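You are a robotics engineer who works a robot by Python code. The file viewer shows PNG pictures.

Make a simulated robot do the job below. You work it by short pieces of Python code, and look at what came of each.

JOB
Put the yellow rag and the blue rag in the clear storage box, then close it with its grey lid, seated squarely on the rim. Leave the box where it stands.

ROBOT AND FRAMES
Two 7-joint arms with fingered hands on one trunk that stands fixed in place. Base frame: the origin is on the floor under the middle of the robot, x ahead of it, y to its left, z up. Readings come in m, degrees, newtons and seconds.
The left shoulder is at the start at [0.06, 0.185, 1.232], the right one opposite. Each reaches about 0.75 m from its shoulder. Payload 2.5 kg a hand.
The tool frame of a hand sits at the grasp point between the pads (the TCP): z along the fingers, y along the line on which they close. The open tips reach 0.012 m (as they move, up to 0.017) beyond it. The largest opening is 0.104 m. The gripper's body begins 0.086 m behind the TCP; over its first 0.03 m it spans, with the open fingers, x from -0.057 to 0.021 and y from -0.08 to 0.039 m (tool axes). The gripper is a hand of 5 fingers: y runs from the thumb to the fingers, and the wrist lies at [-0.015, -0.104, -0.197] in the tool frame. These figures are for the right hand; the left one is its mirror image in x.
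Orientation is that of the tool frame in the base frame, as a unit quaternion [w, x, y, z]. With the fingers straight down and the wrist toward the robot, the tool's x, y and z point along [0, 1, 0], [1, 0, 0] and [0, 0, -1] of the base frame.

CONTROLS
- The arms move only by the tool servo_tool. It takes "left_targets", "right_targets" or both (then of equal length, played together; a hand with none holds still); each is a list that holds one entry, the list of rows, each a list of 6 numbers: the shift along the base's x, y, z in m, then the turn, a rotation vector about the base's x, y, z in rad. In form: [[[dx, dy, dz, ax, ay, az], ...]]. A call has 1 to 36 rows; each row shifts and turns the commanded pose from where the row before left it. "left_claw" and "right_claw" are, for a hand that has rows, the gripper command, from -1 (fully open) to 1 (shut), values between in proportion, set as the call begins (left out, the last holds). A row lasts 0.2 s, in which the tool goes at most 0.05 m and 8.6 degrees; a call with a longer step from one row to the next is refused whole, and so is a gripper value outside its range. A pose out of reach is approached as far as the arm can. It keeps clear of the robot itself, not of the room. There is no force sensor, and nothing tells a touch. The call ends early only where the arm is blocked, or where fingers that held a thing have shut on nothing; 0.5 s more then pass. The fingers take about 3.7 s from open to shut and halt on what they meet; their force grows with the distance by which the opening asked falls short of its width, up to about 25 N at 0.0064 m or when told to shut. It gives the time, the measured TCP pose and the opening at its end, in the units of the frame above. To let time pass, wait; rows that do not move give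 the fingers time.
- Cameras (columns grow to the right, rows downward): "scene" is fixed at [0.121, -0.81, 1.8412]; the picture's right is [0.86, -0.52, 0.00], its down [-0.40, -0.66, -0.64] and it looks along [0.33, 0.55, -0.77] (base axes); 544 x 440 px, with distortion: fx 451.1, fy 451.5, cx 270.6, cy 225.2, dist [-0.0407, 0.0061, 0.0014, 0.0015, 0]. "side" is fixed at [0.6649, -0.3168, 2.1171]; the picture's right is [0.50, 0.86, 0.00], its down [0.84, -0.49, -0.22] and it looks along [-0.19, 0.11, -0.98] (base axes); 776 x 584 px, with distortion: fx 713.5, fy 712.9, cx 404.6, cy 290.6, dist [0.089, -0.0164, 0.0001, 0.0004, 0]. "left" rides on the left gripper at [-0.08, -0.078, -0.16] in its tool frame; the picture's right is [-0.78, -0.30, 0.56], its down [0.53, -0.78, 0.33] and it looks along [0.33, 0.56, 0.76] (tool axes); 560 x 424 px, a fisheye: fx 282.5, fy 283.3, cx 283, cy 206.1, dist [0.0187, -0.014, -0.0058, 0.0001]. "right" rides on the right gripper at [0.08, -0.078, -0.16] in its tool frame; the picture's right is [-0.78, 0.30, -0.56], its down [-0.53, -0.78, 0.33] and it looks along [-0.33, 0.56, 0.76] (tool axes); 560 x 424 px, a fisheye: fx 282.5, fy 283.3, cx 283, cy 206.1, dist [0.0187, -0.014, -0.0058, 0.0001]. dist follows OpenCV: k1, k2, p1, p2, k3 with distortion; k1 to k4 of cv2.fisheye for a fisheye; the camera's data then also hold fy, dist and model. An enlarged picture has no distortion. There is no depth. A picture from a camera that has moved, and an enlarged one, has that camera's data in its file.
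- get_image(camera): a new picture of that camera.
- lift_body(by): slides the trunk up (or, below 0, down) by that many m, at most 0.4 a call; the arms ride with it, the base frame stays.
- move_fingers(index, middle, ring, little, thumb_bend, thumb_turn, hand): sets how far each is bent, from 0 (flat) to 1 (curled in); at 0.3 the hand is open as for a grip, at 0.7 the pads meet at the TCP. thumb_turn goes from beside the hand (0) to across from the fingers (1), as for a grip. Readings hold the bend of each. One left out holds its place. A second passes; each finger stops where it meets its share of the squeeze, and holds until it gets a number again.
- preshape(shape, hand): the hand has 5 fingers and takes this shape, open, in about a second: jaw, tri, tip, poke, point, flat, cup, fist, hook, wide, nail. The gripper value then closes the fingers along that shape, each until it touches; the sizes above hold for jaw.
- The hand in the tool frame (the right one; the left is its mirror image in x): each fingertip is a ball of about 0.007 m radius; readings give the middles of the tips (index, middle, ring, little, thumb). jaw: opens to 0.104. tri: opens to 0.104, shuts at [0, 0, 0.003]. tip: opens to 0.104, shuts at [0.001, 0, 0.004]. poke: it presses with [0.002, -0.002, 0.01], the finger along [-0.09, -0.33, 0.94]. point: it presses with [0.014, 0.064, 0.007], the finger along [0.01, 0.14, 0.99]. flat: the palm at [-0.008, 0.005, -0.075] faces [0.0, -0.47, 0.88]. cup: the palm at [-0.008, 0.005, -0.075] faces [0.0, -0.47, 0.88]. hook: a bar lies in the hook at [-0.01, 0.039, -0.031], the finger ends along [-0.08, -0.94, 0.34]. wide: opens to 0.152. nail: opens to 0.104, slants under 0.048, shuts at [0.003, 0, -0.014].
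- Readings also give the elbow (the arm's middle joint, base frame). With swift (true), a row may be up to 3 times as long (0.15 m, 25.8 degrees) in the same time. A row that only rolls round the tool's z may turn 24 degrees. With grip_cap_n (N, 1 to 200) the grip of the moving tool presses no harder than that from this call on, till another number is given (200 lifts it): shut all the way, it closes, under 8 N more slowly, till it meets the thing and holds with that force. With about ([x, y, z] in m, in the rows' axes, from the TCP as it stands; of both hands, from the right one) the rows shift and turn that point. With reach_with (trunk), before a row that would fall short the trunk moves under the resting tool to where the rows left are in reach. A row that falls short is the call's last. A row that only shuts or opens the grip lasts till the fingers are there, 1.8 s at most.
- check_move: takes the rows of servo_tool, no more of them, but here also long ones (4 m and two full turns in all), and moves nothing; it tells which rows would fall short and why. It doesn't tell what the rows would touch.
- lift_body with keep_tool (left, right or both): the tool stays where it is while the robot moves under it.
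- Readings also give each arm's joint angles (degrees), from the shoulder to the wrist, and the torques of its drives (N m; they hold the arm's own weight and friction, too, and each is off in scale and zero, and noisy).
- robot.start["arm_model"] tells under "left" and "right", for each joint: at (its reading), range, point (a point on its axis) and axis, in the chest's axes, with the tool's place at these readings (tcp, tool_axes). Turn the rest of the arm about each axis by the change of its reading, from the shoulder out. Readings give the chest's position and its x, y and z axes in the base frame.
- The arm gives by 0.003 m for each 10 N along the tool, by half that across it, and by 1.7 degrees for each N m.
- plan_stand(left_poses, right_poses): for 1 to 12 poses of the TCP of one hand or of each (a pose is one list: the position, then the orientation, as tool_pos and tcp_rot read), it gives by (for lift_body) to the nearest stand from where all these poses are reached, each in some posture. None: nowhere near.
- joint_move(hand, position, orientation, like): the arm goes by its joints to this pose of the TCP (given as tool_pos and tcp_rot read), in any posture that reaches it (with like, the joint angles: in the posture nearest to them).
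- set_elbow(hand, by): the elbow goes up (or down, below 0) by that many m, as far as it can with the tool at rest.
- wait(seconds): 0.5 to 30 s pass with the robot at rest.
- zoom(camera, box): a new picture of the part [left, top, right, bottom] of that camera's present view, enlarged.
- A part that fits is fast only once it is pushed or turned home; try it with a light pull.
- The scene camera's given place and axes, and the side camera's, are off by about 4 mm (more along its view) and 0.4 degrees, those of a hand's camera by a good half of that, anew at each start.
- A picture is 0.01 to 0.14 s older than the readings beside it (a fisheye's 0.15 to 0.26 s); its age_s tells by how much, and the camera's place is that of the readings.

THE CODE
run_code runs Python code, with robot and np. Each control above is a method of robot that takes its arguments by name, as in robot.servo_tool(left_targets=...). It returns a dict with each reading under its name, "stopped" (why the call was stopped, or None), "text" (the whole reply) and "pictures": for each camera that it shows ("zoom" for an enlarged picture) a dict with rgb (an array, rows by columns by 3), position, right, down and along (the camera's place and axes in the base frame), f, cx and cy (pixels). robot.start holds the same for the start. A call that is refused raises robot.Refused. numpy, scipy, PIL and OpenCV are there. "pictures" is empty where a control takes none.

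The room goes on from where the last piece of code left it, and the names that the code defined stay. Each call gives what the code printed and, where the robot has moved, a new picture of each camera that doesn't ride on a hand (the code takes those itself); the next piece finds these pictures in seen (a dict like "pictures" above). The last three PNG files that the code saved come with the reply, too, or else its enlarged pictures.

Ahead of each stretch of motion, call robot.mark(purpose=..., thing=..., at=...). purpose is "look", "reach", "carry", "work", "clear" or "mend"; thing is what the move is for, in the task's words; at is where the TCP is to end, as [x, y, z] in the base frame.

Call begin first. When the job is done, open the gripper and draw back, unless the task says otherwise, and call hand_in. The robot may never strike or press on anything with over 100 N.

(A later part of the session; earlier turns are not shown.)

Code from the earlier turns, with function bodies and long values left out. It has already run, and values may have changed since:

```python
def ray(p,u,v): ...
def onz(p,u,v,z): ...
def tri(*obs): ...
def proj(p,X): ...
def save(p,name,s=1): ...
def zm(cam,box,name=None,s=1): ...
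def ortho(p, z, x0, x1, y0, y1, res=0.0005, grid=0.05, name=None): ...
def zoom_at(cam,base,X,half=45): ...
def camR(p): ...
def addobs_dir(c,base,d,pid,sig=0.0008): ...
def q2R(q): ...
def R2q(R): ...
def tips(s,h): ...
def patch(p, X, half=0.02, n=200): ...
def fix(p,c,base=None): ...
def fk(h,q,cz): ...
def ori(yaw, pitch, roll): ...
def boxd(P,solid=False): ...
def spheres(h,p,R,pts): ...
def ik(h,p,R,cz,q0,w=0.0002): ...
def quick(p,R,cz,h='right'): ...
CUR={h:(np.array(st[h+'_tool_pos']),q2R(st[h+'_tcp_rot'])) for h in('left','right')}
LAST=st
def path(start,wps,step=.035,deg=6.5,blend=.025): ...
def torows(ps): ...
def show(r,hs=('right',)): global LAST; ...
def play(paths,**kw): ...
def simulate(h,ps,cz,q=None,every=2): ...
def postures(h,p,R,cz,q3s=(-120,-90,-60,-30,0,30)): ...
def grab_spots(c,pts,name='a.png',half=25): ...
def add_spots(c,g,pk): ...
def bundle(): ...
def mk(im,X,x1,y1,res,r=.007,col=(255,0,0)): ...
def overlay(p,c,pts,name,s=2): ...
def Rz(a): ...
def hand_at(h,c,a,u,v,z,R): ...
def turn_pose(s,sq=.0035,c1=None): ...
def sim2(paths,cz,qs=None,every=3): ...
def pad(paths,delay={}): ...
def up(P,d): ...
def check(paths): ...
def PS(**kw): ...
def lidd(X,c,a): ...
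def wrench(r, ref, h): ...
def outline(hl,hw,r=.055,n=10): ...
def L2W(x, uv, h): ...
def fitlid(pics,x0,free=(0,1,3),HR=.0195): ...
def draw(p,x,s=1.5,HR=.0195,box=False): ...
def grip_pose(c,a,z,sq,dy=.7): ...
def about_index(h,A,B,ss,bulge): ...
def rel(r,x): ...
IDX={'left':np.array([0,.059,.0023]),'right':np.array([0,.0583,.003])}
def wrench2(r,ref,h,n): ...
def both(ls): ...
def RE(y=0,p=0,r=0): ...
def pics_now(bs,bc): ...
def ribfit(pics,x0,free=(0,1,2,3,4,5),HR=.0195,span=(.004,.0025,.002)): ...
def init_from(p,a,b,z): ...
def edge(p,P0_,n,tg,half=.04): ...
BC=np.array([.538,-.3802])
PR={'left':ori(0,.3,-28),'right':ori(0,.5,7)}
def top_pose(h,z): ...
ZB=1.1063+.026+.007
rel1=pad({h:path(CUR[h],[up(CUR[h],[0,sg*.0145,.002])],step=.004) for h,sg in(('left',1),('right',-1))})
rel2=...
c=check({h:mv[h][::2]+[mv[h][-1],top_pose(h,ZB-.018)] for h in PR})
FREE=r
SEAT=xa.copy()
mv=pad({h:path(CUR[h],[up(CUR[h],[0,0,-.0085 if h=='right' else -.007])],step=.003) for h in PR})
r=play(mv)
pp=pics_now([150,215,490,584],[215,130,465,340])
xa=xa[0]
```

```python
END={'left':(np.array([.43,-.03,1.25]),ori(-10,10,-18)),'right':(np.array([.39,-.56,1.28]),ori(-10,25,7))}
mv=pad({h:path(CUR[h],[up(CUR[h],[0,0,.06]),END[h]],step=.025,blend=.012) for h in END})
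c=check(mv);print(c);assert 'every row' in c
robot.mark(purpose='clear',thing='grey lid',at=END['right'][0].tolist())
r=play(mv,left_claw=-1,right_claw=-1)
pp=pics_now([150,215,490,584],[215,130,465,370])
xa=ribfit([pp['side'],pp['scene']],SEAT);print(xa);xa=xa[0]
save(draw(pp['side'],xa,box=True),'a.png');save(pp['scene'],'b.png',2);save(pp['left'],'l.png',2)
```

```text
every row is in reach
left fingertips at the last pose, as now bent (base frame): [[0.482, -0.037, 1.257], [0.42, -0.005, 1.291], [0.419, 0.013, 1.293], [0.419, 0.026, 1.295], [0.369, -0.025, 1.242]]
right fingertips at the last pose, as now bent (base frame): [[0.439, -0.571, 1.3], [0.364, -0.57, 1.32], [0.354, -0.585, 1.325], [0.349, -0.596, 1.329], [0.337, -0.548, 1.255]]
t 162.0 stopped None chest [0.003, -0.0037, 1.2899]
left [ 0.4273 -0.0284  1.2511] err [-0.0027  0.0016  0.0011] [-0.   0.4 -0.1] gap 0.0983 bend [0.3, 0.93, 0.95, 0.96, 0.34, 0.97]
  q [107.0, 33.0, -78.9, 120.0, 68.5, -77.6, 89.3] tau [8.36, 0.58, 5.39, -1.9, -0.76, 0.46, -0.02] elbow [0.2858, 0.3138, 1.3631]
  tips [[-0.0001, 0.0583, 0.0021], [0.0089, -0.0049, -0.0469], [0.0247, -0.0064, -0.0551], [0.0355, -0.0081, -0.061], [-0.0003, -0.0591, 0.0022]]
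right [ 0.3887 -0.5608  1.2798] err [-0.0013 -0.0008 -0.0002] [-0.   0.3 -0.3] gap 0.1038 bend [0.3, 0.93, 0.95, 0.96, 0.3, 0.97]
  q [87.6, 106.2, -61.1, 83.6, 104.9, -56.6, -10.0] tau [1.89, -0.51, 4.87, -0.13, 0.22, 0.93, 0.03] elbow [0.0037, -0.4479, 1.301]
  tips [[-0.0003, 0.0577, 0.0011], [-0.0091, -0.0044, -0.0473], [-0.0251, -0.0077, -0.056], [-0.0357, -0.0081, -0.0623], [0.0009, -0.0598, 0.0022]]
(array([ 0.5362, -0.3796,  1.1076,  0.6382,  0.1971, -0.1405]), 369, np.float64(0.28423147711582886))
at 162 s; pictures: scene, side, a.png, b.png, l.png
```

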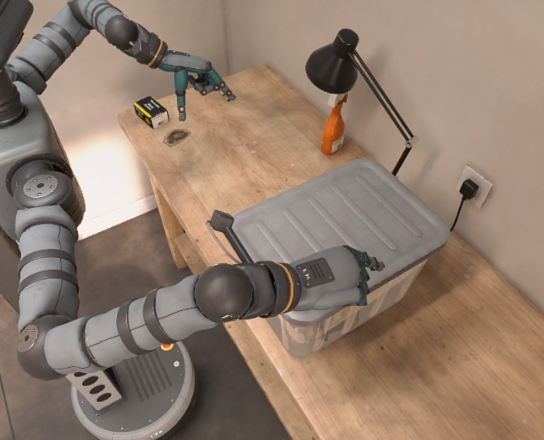

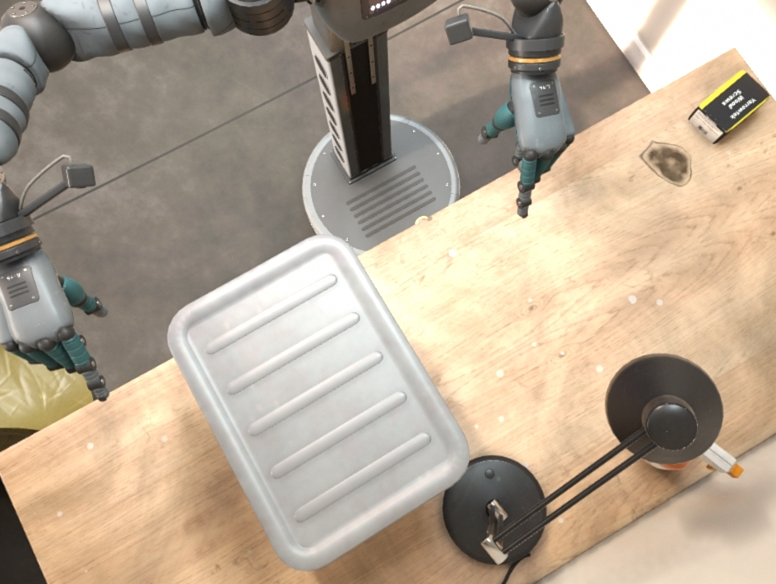

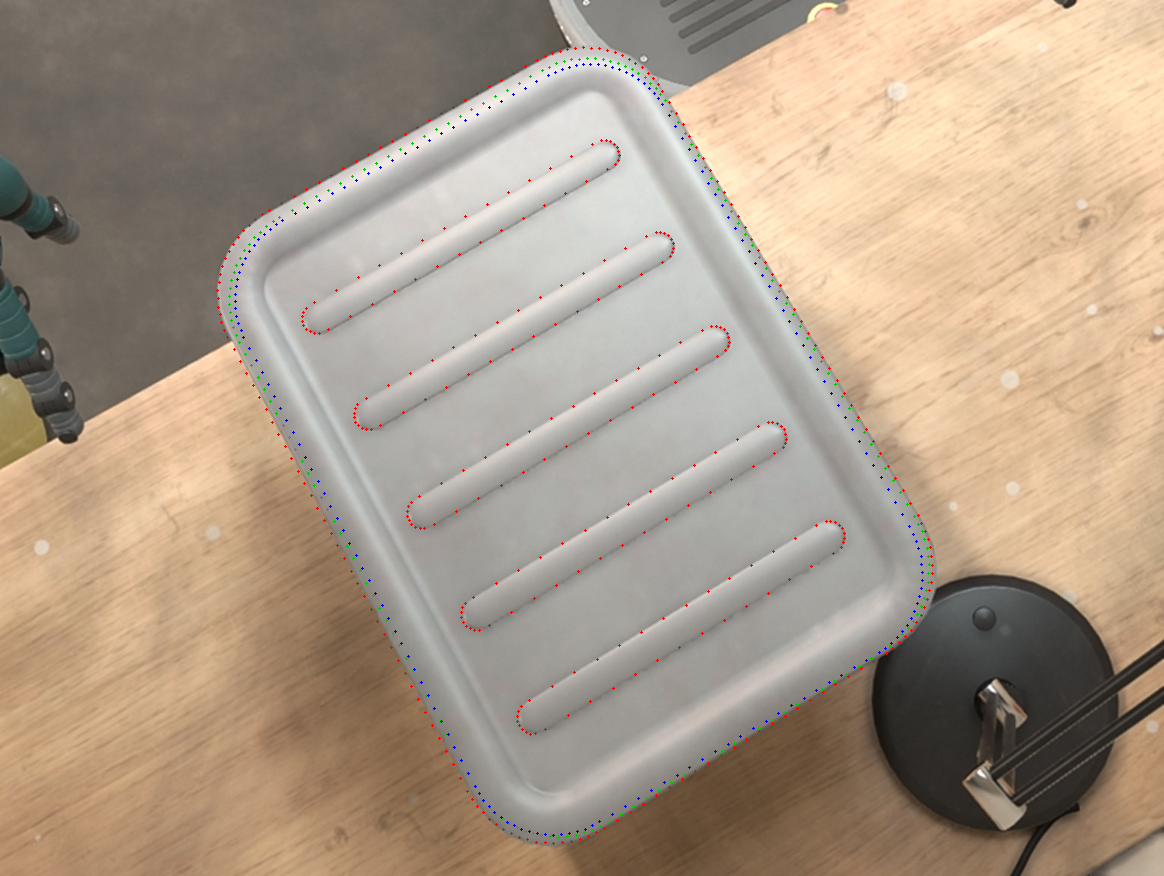

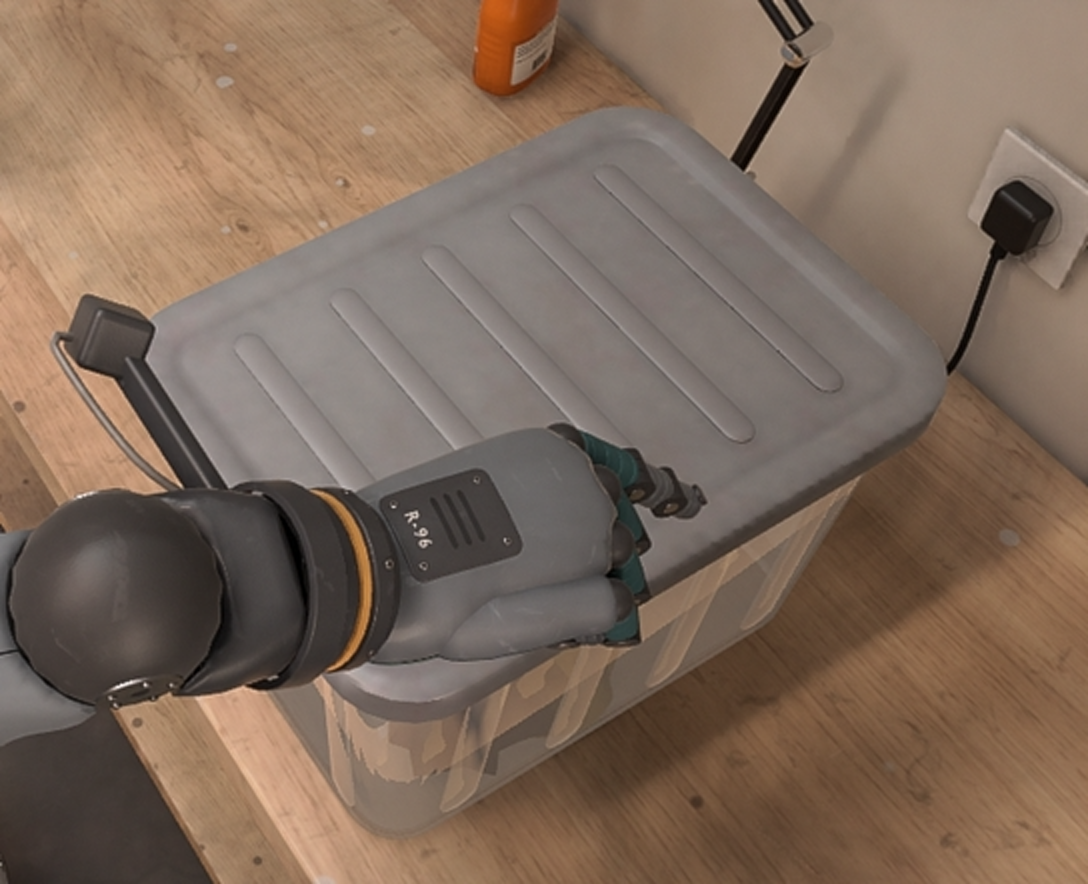

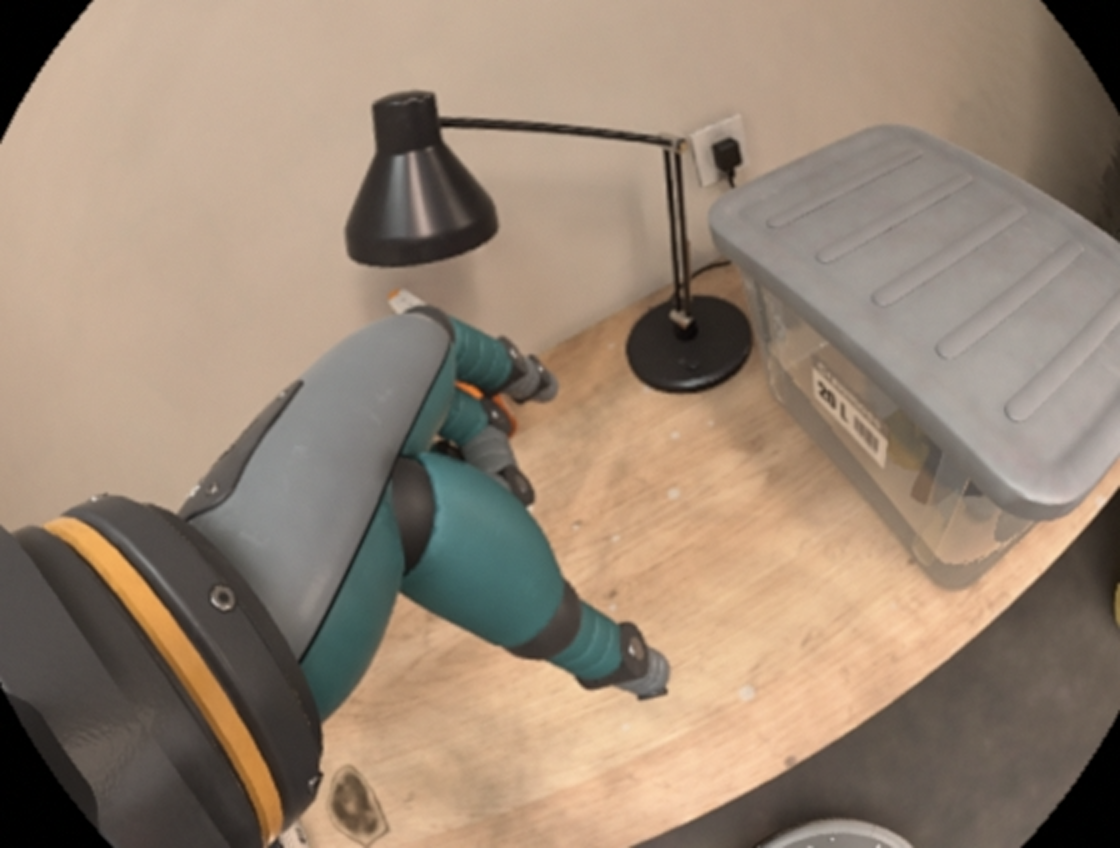

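Request:
hand_in()

```text
Handed in.
```

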